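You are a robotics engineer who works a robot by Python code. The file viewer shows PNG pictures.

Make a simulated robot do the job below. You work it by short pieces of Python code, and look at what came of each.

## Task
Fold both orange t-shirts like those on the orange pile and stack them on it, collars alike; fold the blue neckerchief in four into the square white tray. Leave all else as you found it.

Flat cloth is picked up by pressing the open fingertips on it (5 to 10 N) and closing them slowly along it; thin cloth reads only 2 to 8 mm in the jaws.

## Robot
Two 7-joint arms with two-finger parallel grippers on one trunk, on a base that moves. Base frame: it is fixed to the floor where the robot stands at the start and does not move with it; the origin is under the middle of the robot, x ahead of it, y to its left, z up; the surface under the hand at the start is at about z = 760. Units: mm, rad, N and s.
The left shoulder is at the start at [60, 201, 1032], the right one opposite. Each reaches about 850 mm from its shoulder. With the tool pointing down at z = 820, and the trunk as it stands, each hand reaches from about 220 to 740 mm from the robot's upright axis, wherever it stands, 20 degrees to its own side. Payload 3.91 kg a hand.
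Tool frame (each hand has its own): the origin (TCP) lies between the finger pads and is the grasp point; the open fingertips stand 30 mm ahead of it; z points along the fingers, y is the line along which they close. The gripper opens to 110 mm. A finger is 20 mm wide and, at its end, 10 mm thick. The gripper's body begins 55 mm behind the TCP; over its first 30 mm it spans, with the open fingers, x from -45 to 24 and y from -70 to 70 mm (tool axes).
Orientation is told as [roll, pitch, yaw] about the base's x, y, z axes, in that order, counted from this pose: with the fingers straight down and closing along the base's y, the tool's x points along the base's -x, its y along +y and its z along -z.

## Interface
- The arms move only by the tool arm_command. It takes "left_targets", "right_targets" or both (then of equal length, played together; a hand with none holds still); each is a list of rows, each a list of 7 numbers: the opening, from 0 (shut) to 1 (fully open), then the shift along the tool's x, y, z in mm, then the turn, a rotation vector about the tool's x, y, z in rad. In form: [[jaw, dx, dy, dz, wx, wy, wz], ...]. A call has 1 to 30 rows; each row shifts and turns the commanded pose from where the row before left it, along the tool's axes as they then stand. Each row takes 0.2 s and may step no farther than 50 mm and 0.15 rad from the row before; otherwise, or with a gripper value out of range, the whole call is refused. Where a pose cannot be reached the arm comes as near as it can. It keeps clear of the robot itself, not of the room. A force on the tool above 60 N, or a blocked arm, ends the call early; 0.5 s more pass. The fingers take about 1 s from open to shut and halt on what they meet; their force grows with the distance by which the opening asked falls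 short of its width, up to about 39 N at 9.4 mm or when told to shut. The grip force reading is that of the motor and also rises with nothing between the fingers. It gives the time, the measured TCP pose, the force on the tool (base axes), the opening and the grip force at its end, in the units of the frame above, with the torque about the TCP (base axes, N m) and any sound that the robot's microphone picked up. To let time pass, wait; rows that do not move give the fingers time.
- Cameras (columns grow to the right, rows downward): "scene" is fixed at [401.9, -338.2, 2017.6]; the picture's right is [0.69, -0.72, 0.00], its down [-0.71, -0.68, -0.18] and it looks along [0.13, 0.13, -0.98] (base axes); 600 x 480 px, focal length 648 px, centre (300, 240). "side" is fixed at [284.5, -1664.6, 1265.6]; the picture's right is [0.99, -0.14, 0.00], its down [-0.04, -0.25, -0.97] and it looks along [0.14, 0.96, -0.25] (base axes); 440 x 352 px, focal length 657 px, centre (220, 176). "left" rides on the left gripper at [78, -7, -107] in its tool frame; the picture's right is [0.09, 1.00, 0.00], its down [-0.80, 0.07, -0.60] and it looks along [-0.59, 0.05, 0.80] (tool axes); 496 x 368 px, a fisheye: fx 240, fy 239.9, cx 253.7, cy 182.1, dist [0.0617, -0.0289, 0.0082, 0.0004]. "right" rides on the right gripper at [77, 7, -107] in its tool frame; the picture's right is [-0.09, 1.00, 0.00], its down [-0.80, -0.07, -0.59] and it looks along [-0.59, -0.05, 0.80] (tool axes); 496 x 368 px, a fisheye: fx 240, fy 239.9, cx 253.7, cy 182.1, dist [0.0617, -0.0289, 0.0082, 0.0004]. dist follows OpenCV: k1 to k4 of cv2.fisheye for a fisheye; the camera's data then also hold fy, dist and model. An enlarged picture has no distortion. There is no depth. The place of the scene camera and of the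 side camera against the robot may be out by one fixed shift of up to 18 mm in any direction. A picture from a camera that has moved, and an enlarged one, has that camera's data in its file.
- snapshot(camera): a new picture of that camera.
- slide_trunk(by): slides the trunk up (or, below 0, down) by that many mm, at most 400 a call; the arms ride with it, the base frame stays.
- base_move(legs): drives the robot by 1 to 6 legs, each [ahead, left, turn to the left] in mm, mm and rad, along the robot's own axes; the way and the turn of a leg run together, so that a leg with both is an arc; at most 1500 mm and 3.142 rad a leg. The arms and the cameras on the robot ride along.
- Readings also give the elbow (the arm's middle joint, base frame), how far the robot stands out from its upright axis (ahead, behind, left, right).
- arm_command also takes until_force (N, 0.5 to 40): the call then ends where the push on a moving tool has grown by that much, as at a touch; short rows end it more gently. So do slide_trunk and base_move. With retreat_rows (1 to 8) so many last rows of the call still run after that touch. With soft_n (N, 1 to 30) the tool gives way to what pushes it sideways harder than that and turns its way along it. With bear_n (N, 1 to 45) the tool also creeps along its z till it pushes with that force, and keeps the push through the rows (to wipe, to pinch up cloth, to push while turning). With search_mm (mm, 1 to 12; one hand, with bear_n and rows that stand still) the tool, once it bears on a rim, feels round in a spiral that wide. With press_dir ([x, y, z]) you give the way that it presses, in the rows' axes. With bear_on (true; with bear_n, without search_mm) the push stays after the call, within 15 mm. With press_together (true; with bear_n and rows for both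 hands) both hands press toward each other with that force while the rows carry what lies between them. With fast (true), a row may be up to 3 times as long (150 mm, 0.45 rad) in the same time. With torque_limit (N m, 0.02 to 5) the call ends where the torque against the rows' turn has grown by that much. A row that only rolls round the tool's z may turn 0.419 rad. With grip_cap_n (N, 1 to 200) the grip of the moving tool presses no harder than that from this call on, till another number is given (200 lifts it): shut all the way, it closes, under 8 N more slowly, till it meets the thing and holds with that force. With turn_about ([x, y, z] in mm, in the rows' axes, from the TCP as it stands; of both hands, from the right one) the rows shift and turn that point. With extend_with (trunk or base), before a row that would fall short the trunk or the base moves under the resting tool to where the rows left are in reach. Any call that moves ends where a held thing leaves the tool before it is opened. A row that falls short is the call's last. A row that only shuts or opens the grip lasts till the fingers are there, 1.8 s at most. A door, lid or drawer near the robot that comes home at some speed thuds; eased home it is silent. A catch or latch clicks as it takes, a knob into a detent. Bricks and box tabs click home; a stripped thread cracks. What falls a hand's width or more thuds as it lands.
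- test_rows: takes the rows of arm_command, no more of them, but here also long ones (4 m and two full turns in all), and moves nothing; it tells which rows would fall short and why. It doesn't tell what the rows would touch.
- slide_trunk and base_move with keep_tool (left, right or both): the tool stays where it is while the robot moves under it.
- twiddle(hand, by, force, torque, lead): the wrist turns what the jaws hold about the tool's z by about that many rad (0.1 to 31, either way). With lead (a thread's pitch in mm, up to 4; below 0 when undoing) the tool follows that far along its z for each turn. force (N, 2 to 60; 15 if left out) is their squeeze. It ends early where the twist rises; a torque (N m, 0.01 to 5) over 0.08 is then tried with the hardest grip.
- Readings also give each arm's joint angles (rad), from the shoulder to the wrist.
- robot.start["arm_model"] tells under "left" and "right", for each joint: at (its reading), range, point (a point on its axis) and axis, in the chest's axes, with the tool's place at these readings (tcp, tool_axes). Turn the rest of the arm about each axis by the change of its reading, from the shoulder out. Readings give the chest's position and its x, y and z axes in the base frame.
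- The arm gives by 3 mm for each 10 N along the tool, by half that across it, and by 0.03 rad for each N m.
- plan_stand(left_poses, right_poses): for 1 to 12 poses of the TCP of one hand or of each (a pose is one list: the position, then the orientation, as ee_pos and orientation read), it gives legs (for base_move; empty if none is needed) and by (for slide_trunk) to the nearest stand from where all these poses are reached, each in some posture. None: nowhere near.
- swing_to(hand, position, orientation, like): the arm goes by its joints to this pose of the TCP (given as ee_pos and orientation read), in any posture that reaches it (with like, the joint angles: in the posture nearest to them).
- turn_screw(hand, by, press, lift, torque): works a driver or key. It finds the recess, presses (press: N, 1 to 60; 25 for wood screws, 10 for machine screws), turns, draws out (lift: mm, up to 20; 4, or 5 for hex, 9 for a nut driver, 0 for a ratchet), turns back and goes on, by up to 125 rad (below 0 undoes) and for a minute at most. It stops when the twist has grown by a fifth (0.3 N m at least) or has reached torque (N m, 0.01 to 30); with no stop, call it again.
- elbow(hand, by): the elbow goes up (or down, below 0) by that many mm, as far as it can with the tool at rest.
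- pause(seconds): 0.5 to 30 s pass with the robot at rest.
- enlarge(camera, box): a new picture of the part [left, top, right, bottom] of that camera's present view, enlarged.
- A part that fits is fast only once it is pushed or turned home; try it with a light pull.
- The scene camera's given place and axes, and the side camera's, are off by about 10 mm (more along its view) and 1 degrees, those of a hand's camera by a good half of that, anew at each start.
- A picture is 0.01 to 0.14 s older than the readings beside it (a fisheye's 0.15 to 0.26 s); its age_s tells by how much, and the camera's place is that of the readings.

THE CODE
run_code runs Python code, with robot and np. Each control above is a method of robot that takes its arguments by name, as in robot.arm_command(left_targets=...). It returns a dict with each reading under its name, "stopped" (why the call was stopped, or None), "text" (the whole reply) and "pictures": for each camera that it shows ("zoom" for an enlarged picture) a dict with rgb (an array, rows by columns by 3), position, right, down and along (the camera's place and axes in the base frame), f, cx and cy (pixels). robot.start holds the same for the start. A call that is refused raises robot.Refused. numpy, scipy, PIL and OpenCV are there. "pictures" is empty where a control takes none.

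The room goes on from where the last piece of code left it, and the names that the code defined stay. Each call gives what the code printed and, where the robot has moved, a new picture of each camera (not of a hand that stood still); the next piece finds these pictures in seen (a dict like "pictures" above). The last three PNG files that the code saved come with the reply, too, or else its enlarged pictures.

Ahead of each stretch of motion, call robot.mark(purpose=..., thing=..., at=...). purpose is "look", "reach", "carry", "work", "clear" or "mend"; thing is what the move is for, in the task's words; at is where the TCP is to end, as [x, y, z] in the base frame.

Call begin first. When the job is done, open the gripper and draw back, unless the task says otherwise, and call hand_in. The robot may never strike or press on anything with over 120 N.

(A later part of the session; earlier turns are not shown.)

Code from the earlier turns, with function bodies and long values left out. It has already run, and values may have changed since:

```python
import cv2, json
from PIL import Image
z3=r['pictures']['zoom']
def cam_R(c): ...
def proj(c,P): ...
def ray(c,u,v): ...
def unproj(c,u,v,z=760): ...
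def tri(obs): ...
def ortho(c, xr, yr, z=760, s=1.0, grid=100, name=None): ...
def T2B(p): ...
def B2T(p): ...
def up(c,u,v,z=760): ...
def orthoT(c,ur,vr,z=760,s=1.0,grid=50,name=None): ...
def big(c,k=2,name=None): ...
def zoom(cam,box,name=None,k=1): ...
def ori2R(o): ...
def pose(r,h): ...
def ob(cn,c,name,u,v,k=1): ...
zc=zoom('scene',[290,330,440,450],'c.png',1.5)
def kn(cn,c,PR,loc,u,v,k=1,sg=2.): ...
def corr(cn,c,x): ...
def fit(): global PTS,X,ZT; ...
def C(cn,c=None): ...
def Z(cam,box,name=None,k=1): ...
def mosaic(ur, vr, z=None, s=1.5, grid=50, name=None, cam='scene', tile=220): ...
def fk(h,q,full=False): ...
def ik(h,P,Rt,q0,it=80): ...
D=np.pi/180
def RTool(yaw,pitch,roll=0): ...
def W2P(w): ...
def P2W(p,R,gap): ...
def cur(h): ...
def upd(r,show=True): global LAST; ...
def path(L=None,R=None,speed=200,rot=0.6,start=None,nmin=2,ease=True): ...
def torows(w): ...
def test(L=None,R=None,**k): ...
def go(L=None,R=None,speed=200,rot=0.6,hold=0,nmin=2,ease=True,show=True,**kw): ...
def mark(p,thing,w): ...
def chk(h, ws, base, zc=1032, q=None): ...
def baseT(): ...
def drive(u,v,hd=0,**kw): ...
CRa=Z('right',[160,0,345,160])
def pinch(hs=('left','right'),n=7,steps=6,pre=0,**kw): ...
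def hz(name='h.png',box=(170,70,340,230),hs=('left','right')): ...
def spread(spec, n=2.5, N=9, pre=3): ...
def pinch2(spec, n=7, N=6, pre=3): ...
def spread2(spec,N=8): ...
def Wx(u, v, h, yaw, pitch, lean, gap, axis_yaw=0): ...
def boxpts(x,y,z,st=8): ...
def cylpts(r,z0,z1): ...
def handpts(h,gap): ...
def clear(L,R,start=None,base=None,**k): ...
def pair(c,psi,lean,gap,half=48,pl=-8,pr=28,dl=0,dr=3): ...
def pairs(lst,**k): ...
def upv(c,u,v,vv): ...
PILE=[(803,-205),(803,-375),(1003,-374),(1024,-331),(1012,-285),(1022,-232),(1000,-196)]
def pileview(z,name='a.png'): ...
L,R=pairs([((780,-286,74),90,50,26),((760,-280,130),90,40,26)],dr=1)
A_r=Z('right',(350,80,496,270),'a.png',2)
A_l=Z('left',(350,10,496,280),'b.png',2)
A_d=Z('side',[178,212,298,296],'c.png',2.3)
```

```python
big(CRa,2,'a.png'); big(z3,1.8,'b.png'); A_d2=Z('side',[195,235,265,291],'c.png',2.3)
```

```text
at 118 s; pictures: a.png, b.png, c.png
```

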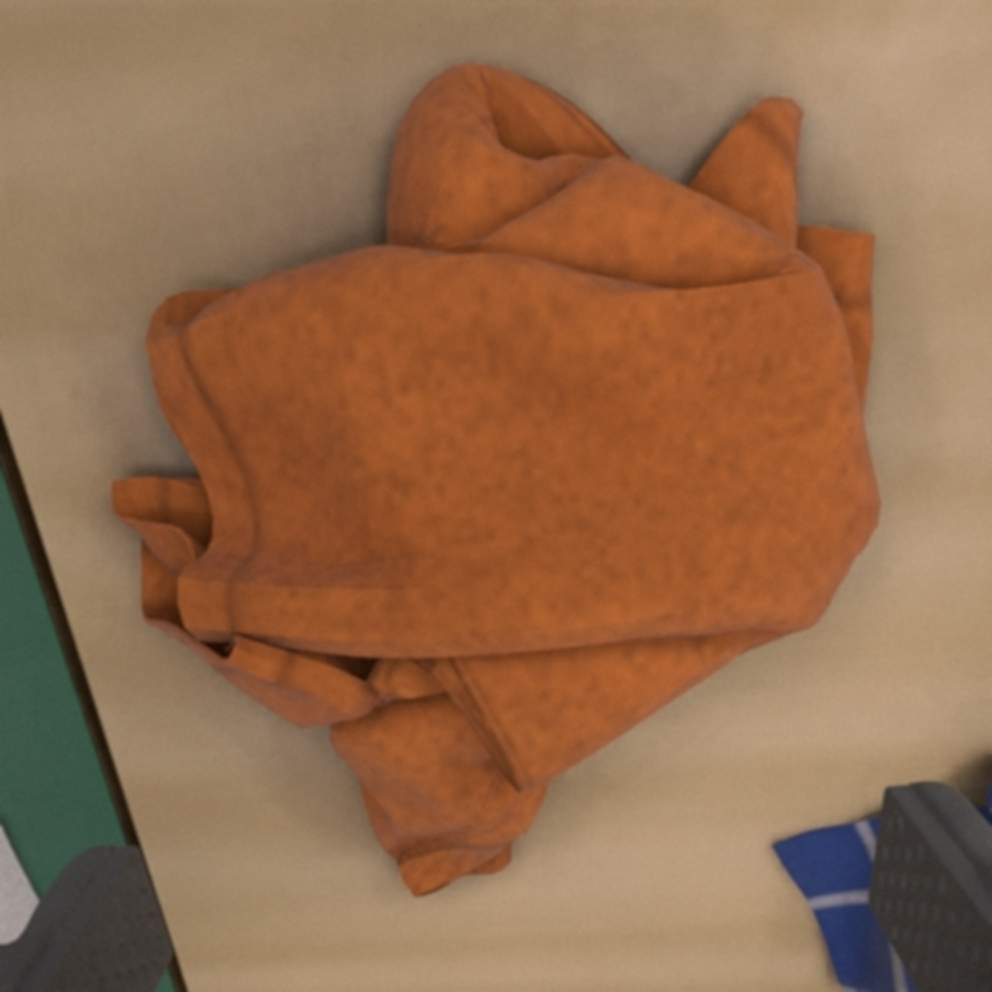

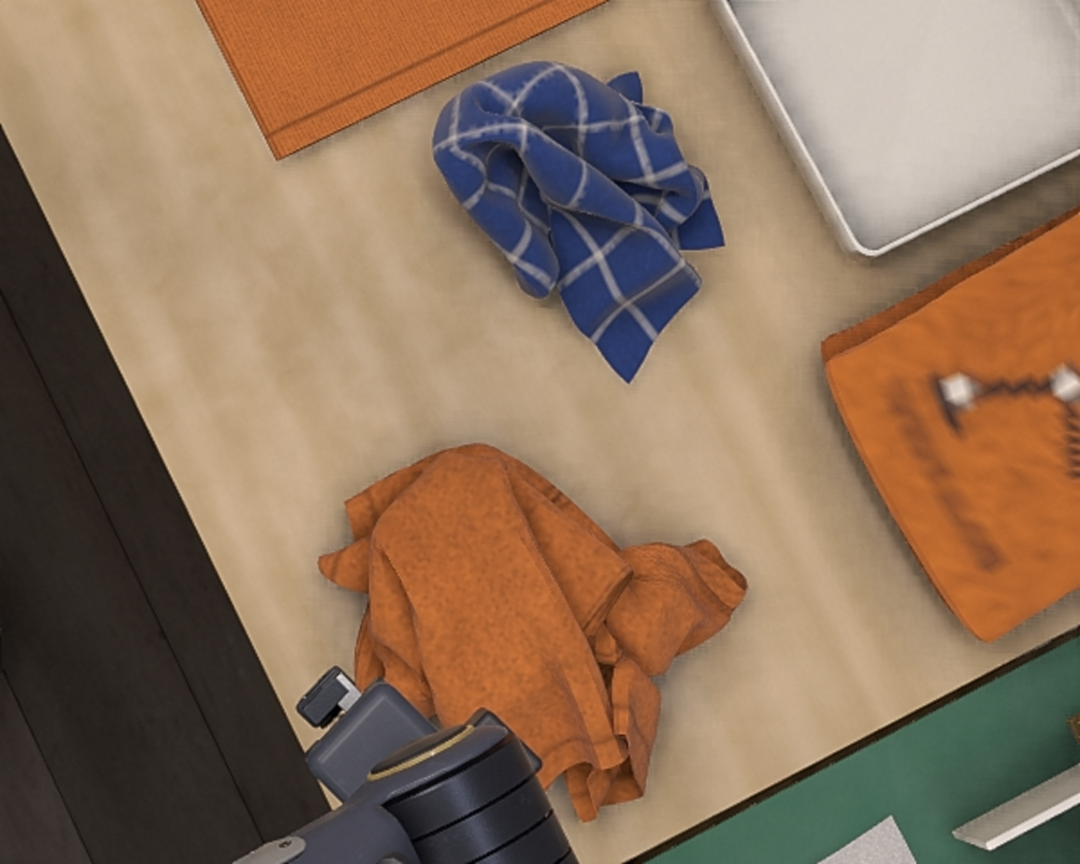

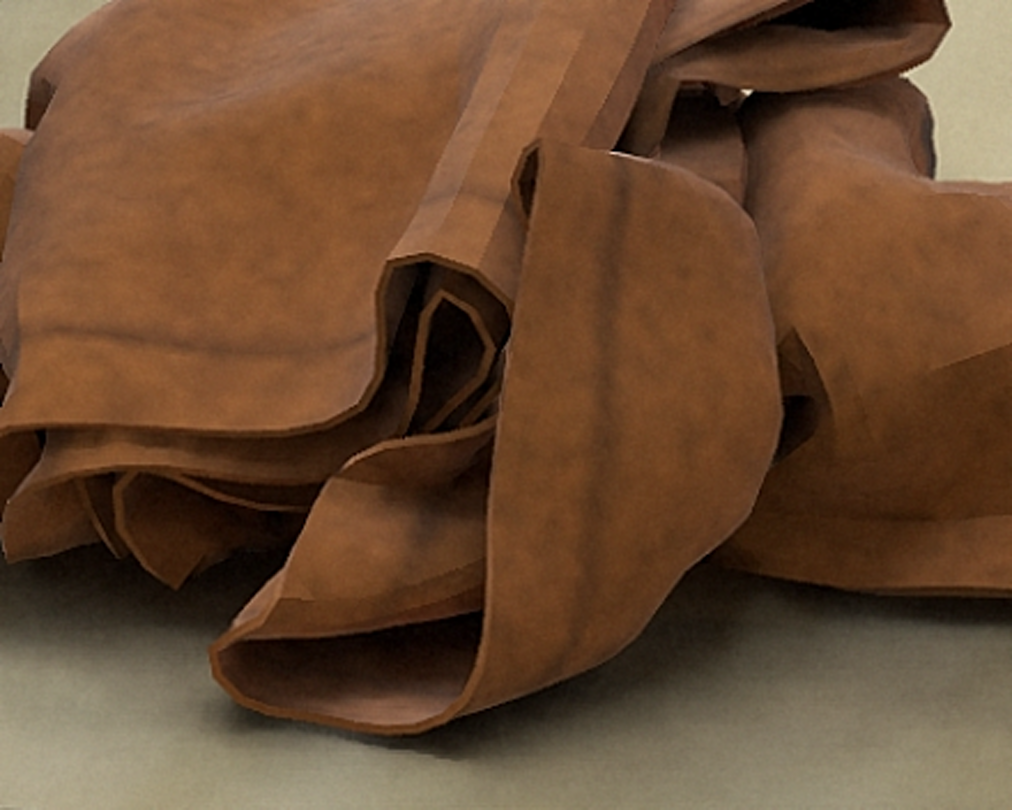

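```python
zcC=corr('scene',zc,X)
def T3(name,*o):
    p,e=tri([(c,a/k,b/k) for c,a,b,k in o]); t=B2T(p)-[0,0,760]; print(name,t.round(1),np.round(e,1)); return t
T3('corner',(A_d2,540,145,2.3),(A_r,640,580,2),(A_l,805,492,2),(zcC,620,375,1.5),(CRa,235,640,2))
T3('seam end',(A_d2,745,212,2.3),(A_r,395,505,2),(A_l,612,545,2),(zcC,640,255,1.5))
T3('top fold hem',(A_d2,400,262,2.3),(A_r,870,545,2),(A_l,930,432,2),(zcC,585,435,1.5))
T3('sleeve tip',(A_d,697,255,2.3),(A_l,492,703,2),(zcC,640,92,1.5),(CRa,520,788,2))
T3('collar',(A_d,940,572,2.3),(A_l,408,598,2),(zcC,840,120,1.5),(CRa,415,893,2))
T3('top',(A_d,530,152,2.3),(A_l,600,760,2))
zoom('left',(395,85,480,170),'a.png',2); zoom('right',(385,120,496,220),'b.png',2); big(zc,1.8,'c.png');
```

```text
corner [ 614.  -323.3   66.5] [1.8 0.8 1.9 1.6 2.6]
seam end [ 641.3 -304.    54.1] [2.  2.  9.3 7.9]
top fold hem [ 598.9 -336.3   54.7] [0.7 0.5 1.6 2.3]
sleeve tip [ 658.9 -253.4   64.6] [0.4 1.7 1.4 0.7]
collar [ 720.  -292.4    7.3] [1.7 5.6 2.5 3.7]
top [ 621.3 -246.4   84.3] [2.9 2.9]
at 118 s; pictures: a.png, b.png, c.png
```

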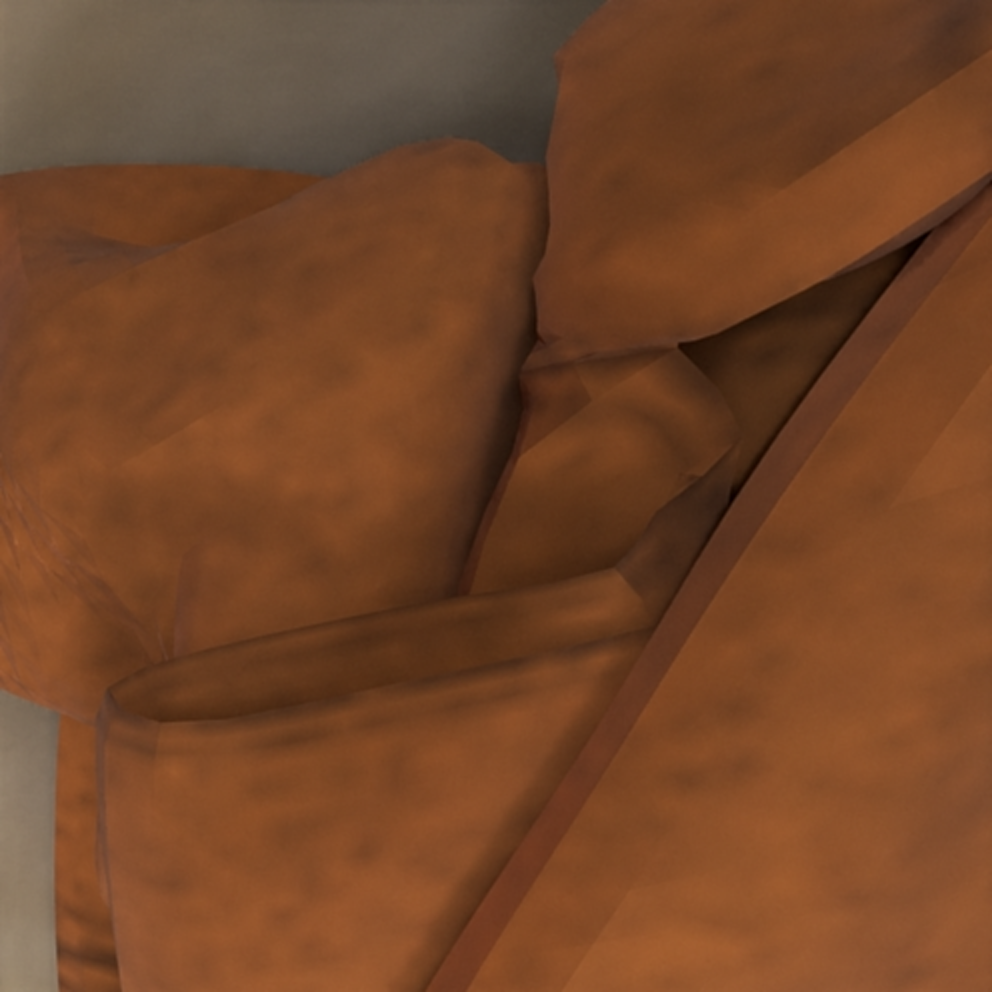

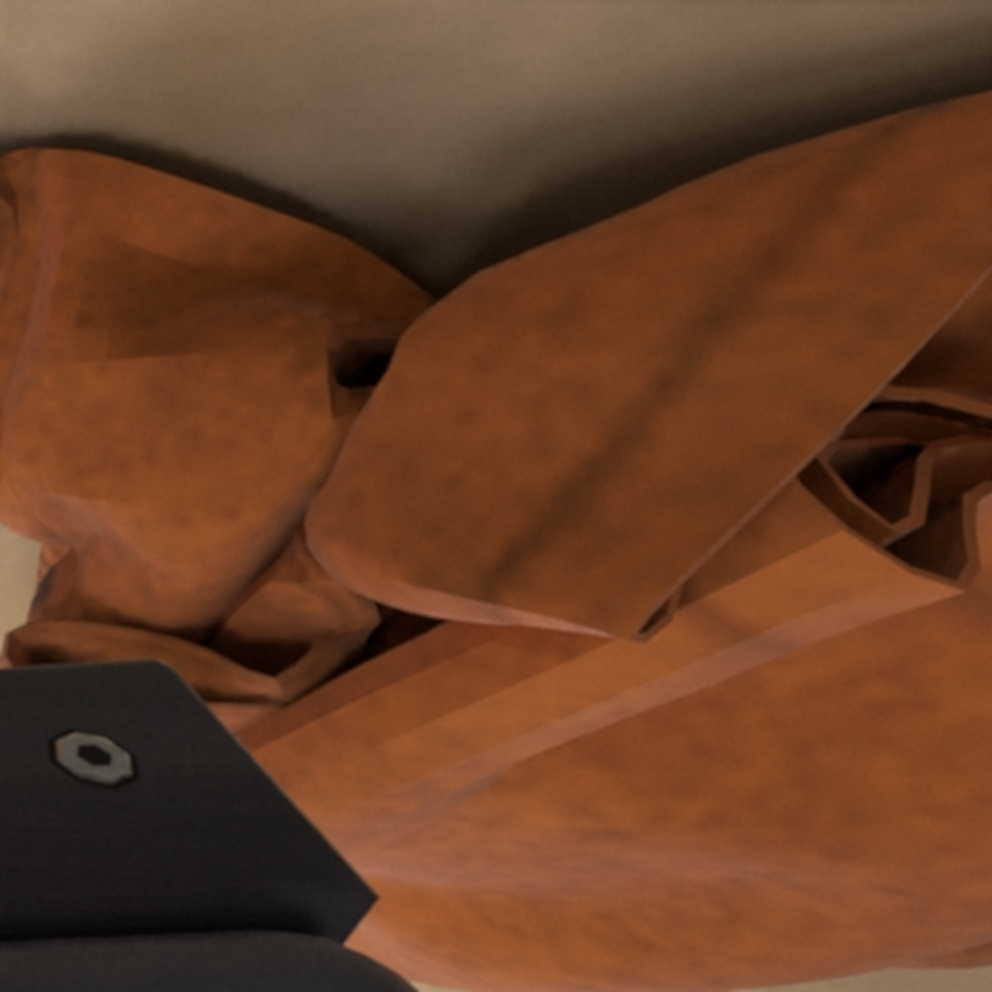

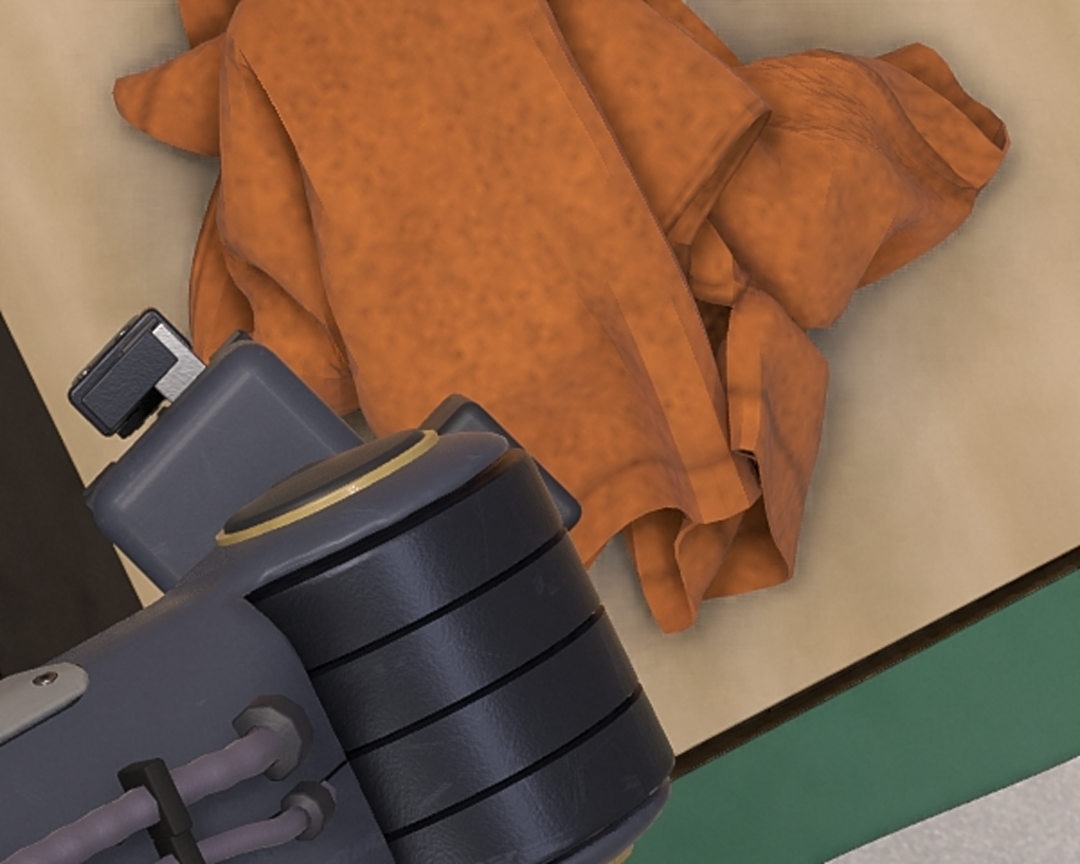

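```python
n_=np.array([0.89,-0.45]); c0=np.array([619,-312])
g=c0+n_*5.5
R=[[715,-325,150,88,10,-22,26],[645,-318,125,68,2,-4,26],[g[0],g[1],92,63,0,0,26]]
L=[[745,-150,175,55,0,-22,40],[715,-40,215,20,10,-6,50],[700,20,230,0,16,0,50]]
r=test(L,R); clear(L,R)
if 'every row' in r['text']:
    mark('reach','crumpled orange t-shirt: hem corner',[g[0],g[1],48,63,0,0,26])
    go(L,R,speed=220,rot=0.7)
    B_r=Z('right',(160,30,350,220),'a.png',2); B_d=Z('side',[195,215,285,287],'c.png',2.3)
```

```text
15 rows: every row is in reach
hand-hand [ 31  35  44  53  63  74  86  97 110 127 147 170 190 204 222 232]
arms [ 85  88  93  97 100 104 109 116 125 137 154 175 193 207 225 235]
ik err 0.0 lowest body 166.0 max u 781.0
t 121.3 stopped None base [192.6, -148.0, -0.438] chest z 1032.2
  left [700.   20.8 229.7   0.1  16.    0.2] gap 51.0 F [0.1 0.  0. ] grip 0.1 q [-0.49  0.28 -0.17  1.88 -0.52  0.9   0.7 ]
  right [ 624.2 -314.7   91.9   63.2   -0.1    0.1] gap 25.5 F [ 0.4 -0.4  0. ] grip 0.0 q [-0.37  0.54 -0.37  1.97 -0.26  0.7  -0.96]
   ["left joints allow a turn about the tool's z of: [3.84, -3.665]", "right joints allow a turn about the tool's z of: [5.061, -2.443]"]
at 121 s; pictures: scene, right, left, side, a.png, c.png
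```

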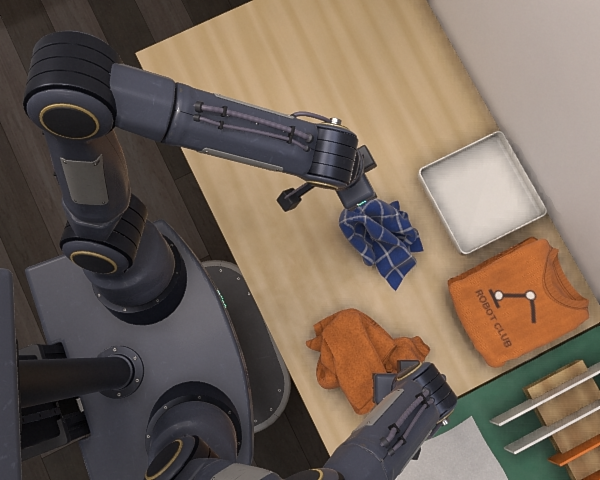

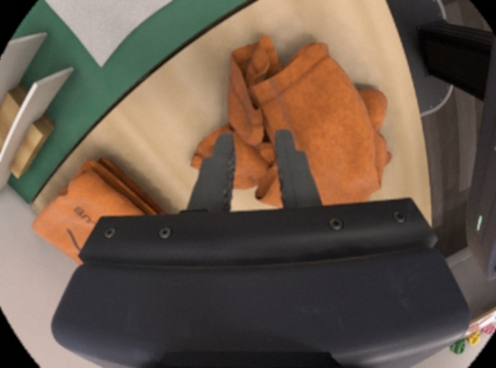

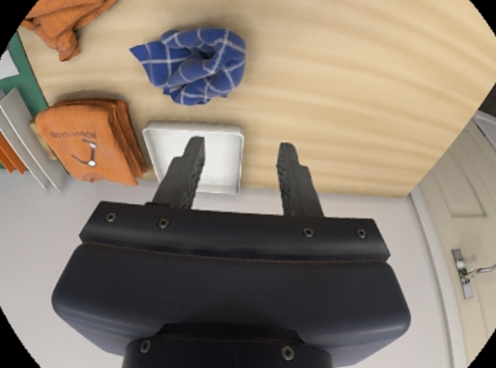

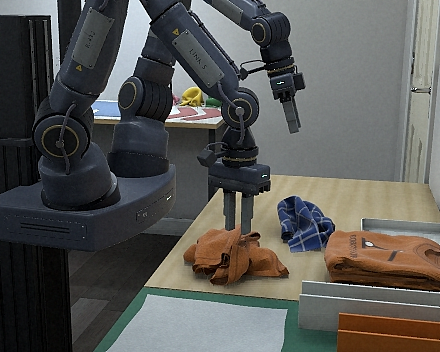

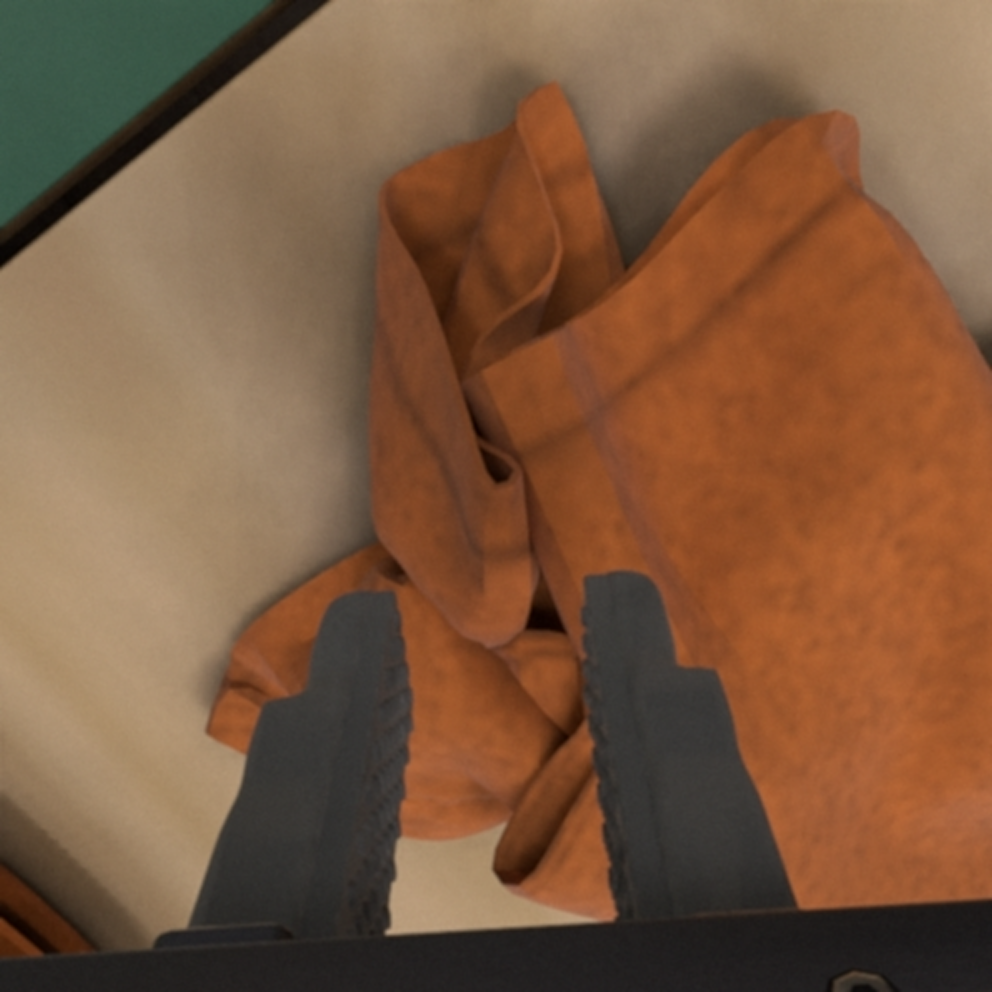

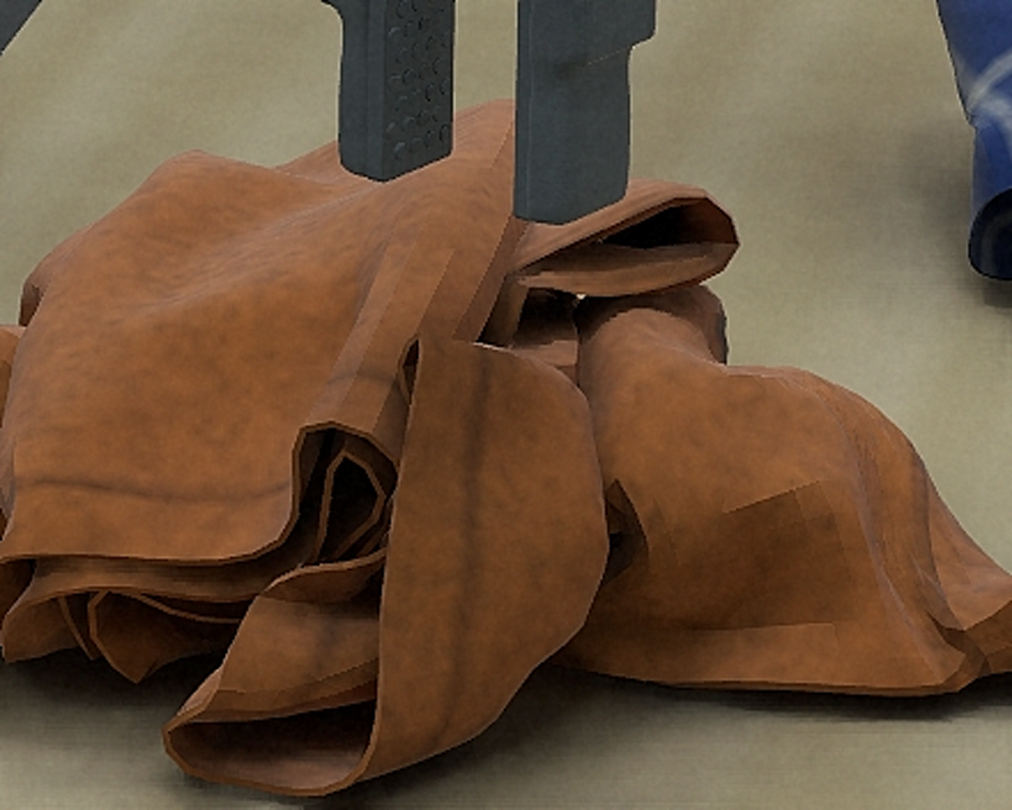

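```python
t=T3('corner',(A_d2,540,145,2.3),(B_r,500,482,2),(A_r,640,580,2),(zcC,620,375,1.5))
t2=up(B_r,505/2,600/2,760+64); print(t2)
ax=np.array([np.cos(63*D),np.sin(63*D)])
c0=t[:2]+ax*11; g=c0+n_*5.0; print(c0,g)
go(R=[[g[0],g[1],48,63,0,0,26]],speed=90,show=False)
mark('work','crumpled orange t-shirt: grip hem corner',[c0[0],c0[1],48,63,0,0,0])
e=c0-n_*3
go(R=[[e[0],e[1],48,63,0,0,0]],speed=30,nmin=4,hold=3)
zoom('right',(160,50,350,220),'a.png',2); zoom('side',[195,215,285,287],'c.png',2.3);
```

```text
corner [ 615.  -325.3   67.9] [0.9 1.9 0.9 2.3]
[ 626.56071237 -307.80930006  824.        ]
[ 620.02492295 -315.45813637] [ 624.47492295 -317.70813637]
t 124.1 stopped None base [192.6, -148.0, -0.438] chest z 1032.2
  left [700.1  20.8 229.7   0.1  16.    0.1] gap 51.0 F [ 0.1 -0.2  0. ] grip 0.1 q [-0.49  0.28 -0.17  1.88 -0.52  0.9   0.7 ]
  right [ 618.3 -314.4   48.1   62.7   -0.1   -0.3] gap 2.0 F [ 0.9  0.2 -0.2] grip 39.0 q [-0.33  0.64 -0.37  2.01 -0.26  0.55 -0.95]
   ["right joints allow a turn about the tool's z of: [5.236, -2.618]"]
at 124 s; pictures: scene, right, side, a.png, c.png
```

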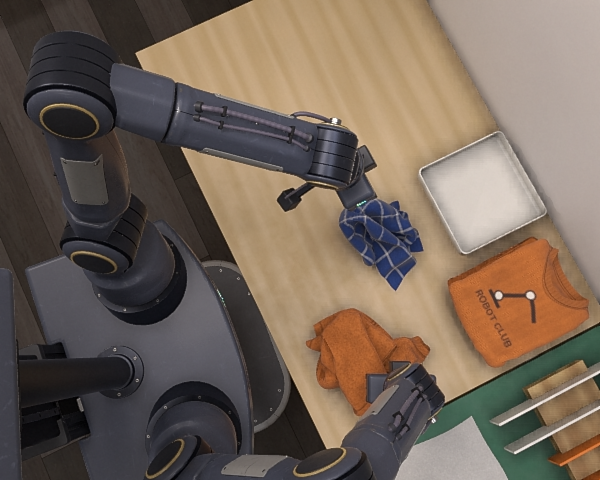

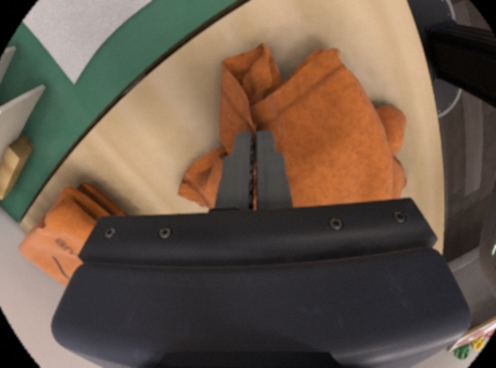

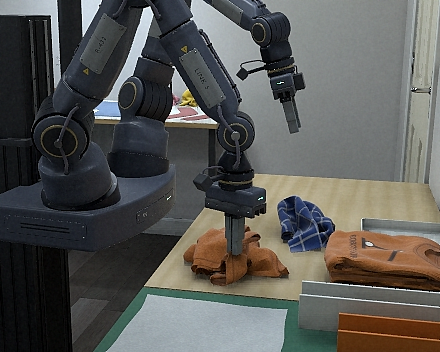

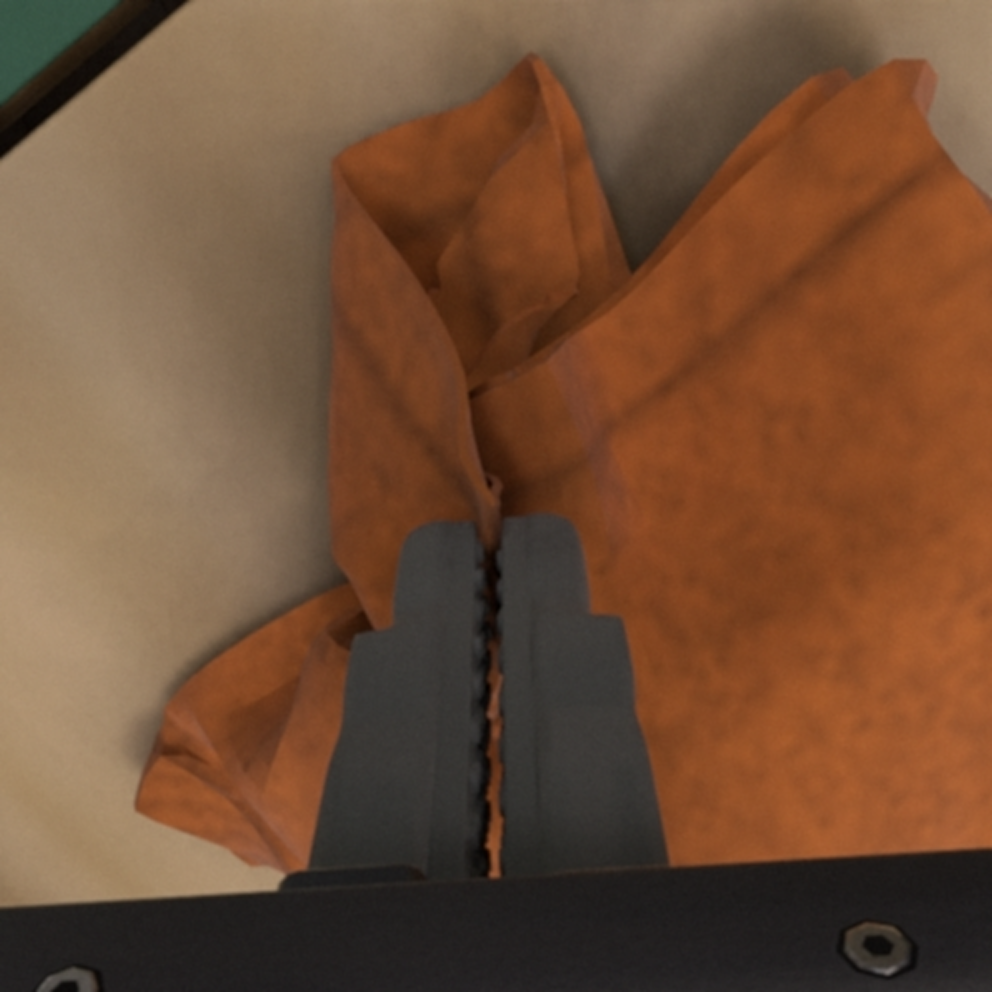

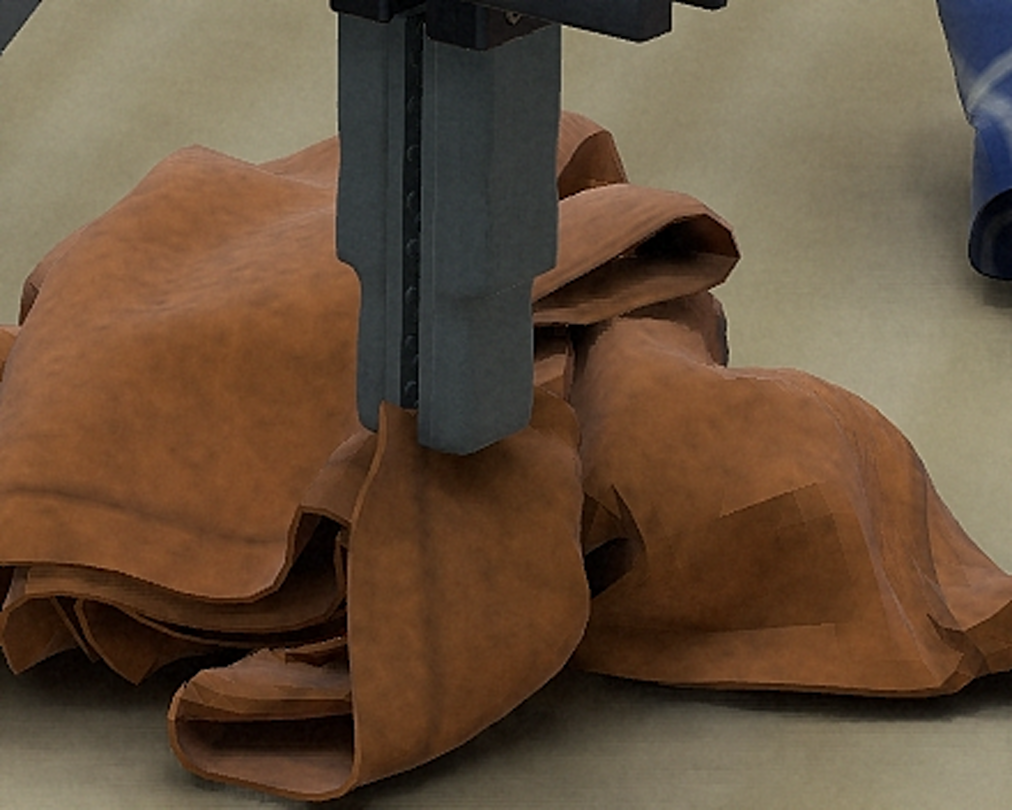

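```python
R=[[615,-308,120,62,4,0,0],[610,-280,300,52,24,0,0],[605,-240,470,40,45,0,0],[600,-210,585,32,58,0,0]]
r=test(R=R); 
if 'every row' in r['text']:
    mark('work','crumpled orange t-shirt: lift to let it hang out',R[-1])
    go(R=R,speed=200)
    zoom('side',[130,0,330,290],'c.png',2.4)
```

```text
15 rows: every row is in reach
t 128.3 stopped None base [192.6, -148.0, -0.438] chest z 1031.5
  left [700.   20.6 229.8   0.1  16.    0.2] gap 51.0 F [ 0.1  0.  -0.1] grip 0.1 q [-0.49  0.29 -0.17  1.87 -0.52  0.9   0.7 ]
  right [ 599.2 -213.1  584.9   31.7   58.     0.7] gap 2.0 F [ 0.2  0.2 -0.8] grip 39.2 q [-0.48 -0.26  0.13  1.53 -0.12  1.06 -0.17]
   ["right joints allow a turn about the tool's z of: [3.84, -3.142]"]
at 130 s; pictures: scene, right, side, c.png
```

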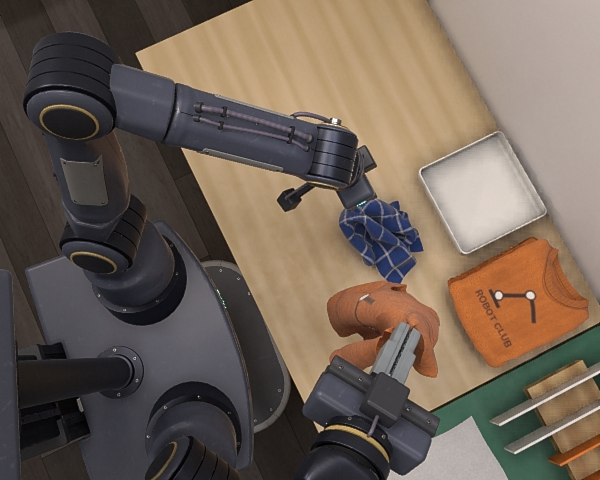

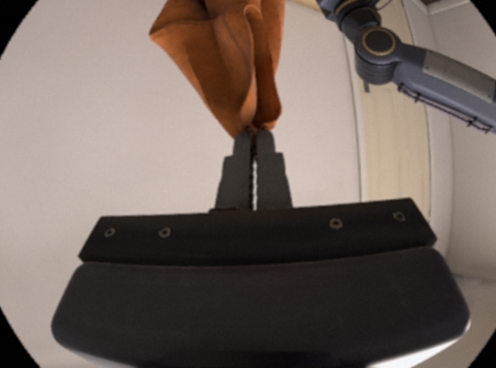

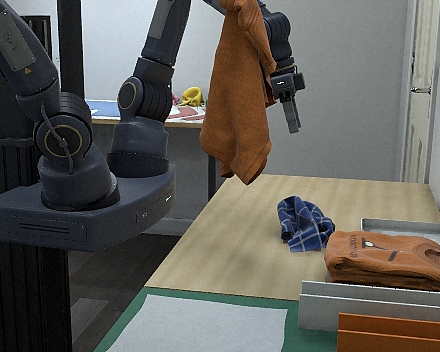

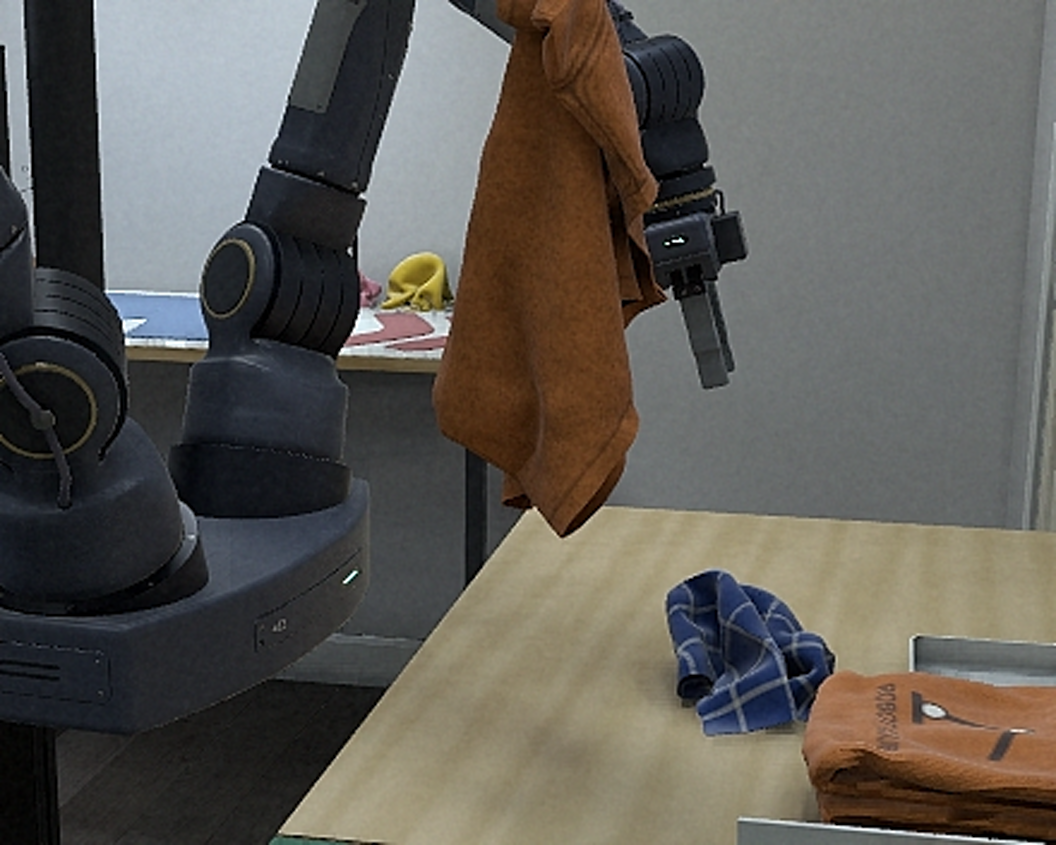

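```python
H_d=Z('side',[190,0,290,100],'a.png',2.4); H_d2=Z('side',[190,90,290,190],'b.png',2.4); H_s=Z('scene',[320,270,450,385],'c.png',1.7)
```

```text
at 133 s; pictures: a.png, b.png, c.png
```

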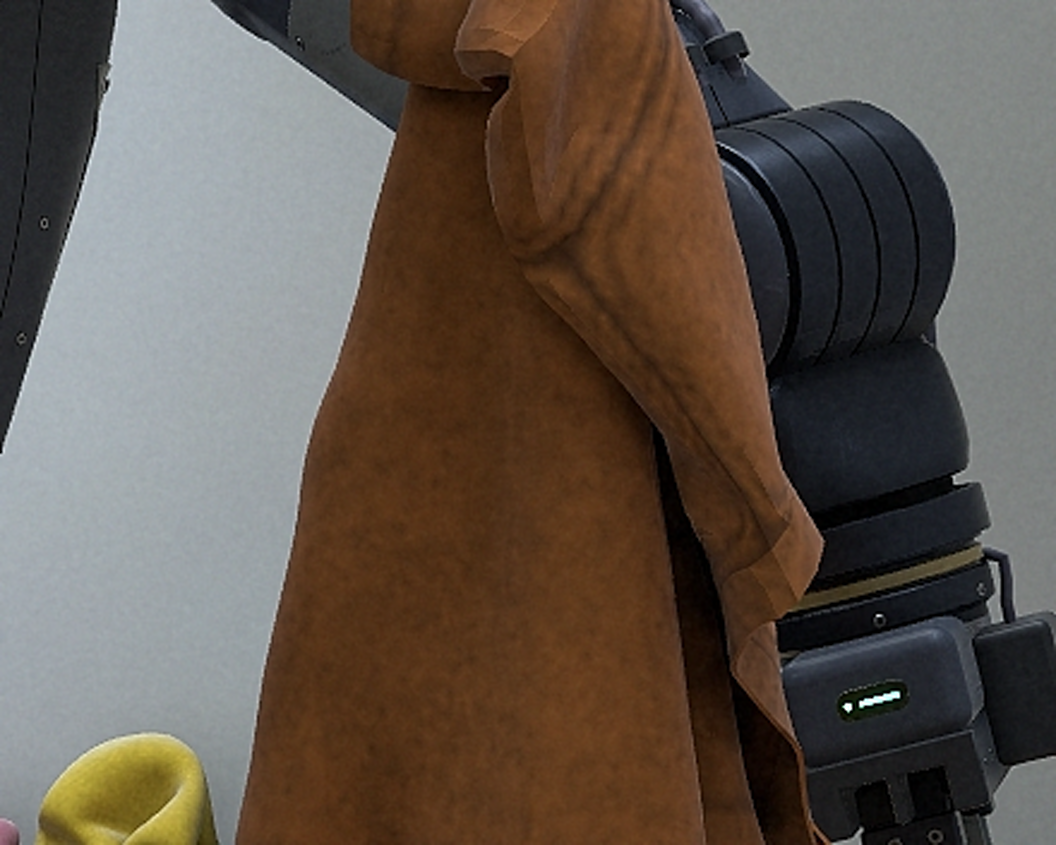

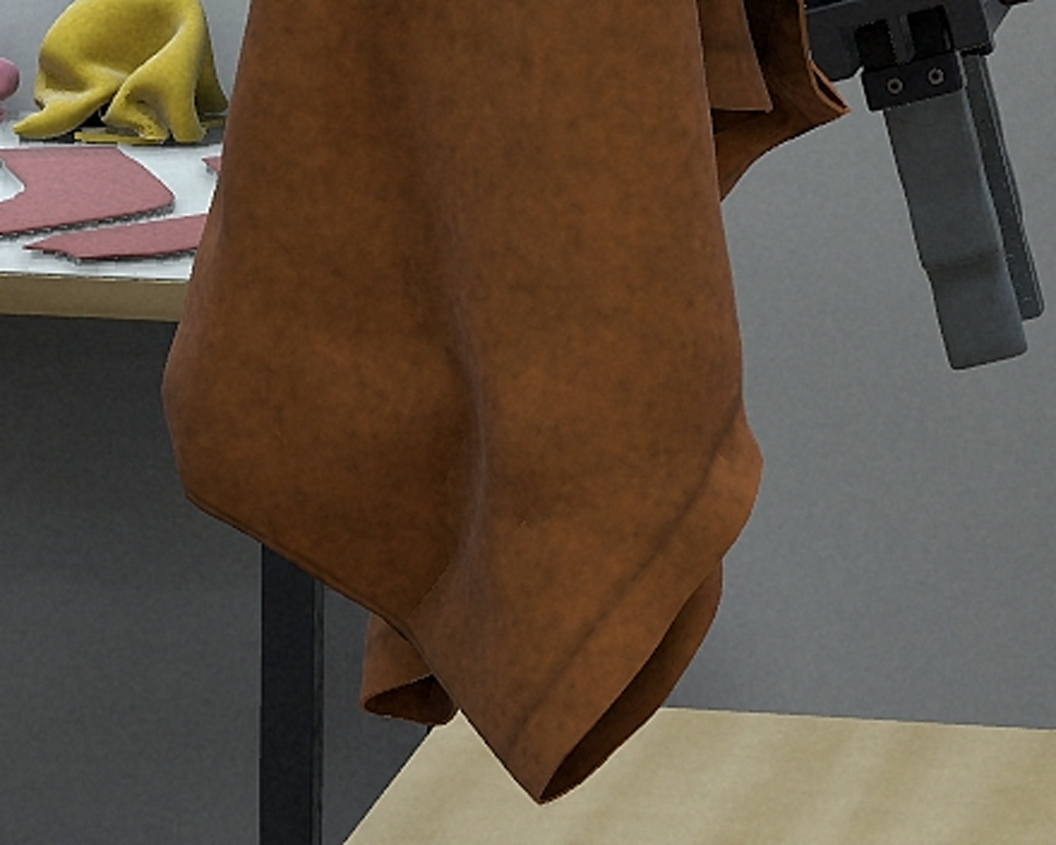

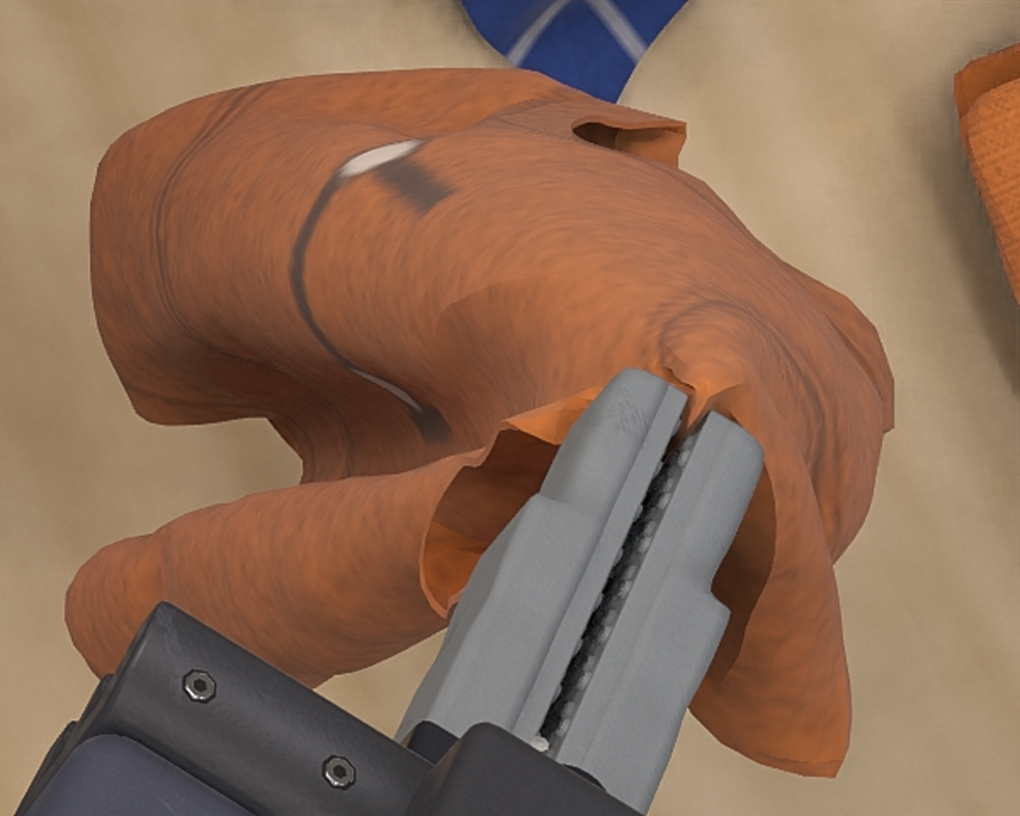

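```python
H_r=Z('right',(130,0,320,160),'a.png',2); big(C('left'),2,'b.png');
```

```text
at 133 s; pictures: a.png, b.png
```

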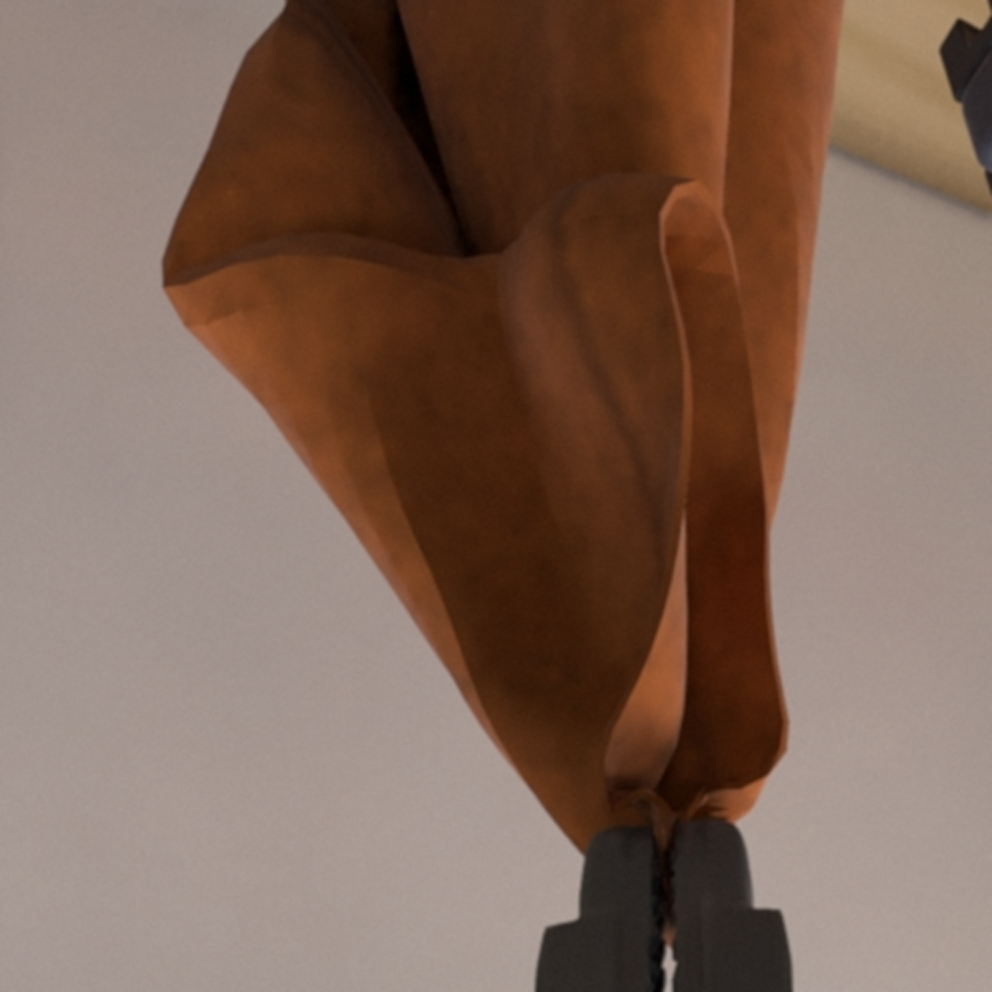

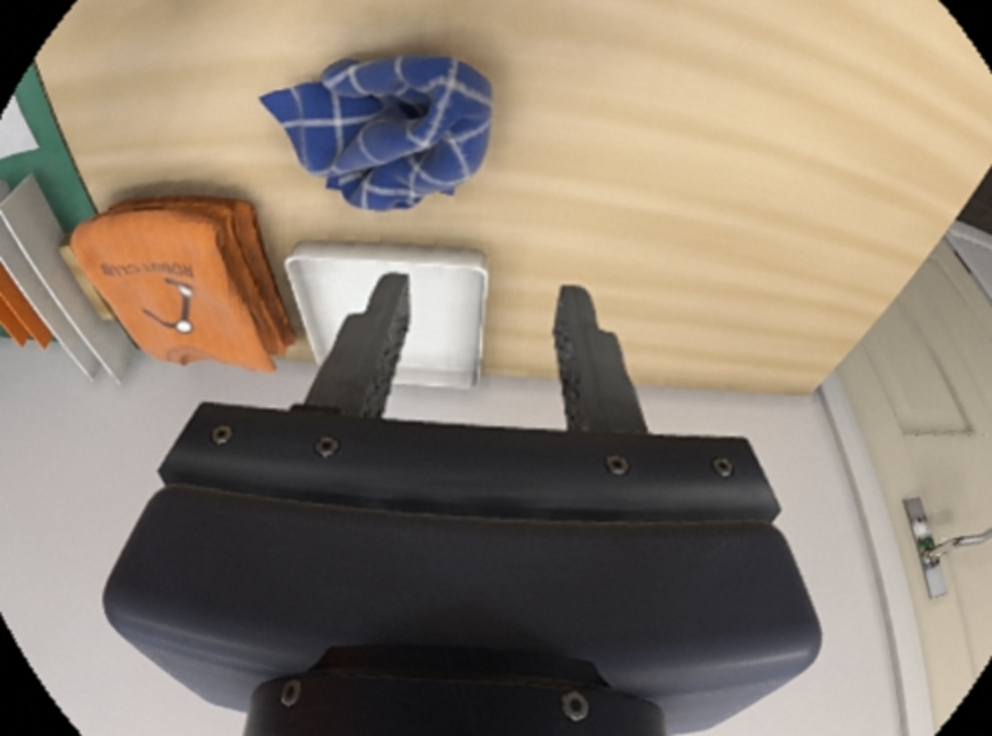

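```python
def epi(csrc,pts,k,cdst,kd,name,rng=(-380,0)):
    im=big(cdst,kd).copy()
    for i,(a,b_) in enumerate(pts):
        for vv in range(rng[0],rng[1],10):
            p=T2B(upv(csrc,a/k,b_/k,vv)); q=(proj(cdst,p)*kd).astype(int); cv2.circle(im,tuple(map(int,q)),2,[(255,255,0),(0,255,255),(255,0,255),(0,255,0),(255,255,255),(0,0,255)][i%6],-1)
            if vv%50==0: cv2.putText(im,'%d:%d'%(i,vv),(int(q[0])+3,int(q[1])),0,0.4,(255,255,255),1)
    Image.fromarray(im).save(name)
H_d2=Z('side',[190,90,290,190]); H_s=Z('scene',[320,270,450,385])
epi(H_d2,[(540,800),(370,710),(848,110),(190,495),(760,460)],2.4,H_s,1.7,'a.png')
for p in [(540,800),(370,710),(848,110),(190,495),(760,460)]: print([ (upv(H_d2,p[0]/2.4,p[1]/2.4,vv)-[0,0,760]).round().tolist() for vv in (-280,-200,-120)])
big(H_d2,2.4,'b.png');
```

```text
[[623.0, -280.0, 174.0], [611.0, -200.0, 153.0], [598.0, -120.0, 131.0]]
[[584.0, -280.0, 193.0], [569.0, -200.0, 173.0], [554.0, -120.0, 152.0]]
[[688.0, -280.0, 332.0], [680.0, -200.0, 321.0], [671.0, -120.0, 310.0]]
[[543.0, -280.0, 240.0], [525.0, -200.0, 223.0], [506.0, -120.0, 206.0]]
[[671.0, -280.0, 255.0], [661.0, -200.0, 238.0], [652.0, -120.0, 222.0]]
at 133 s; pictures: a.png, b.png
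```

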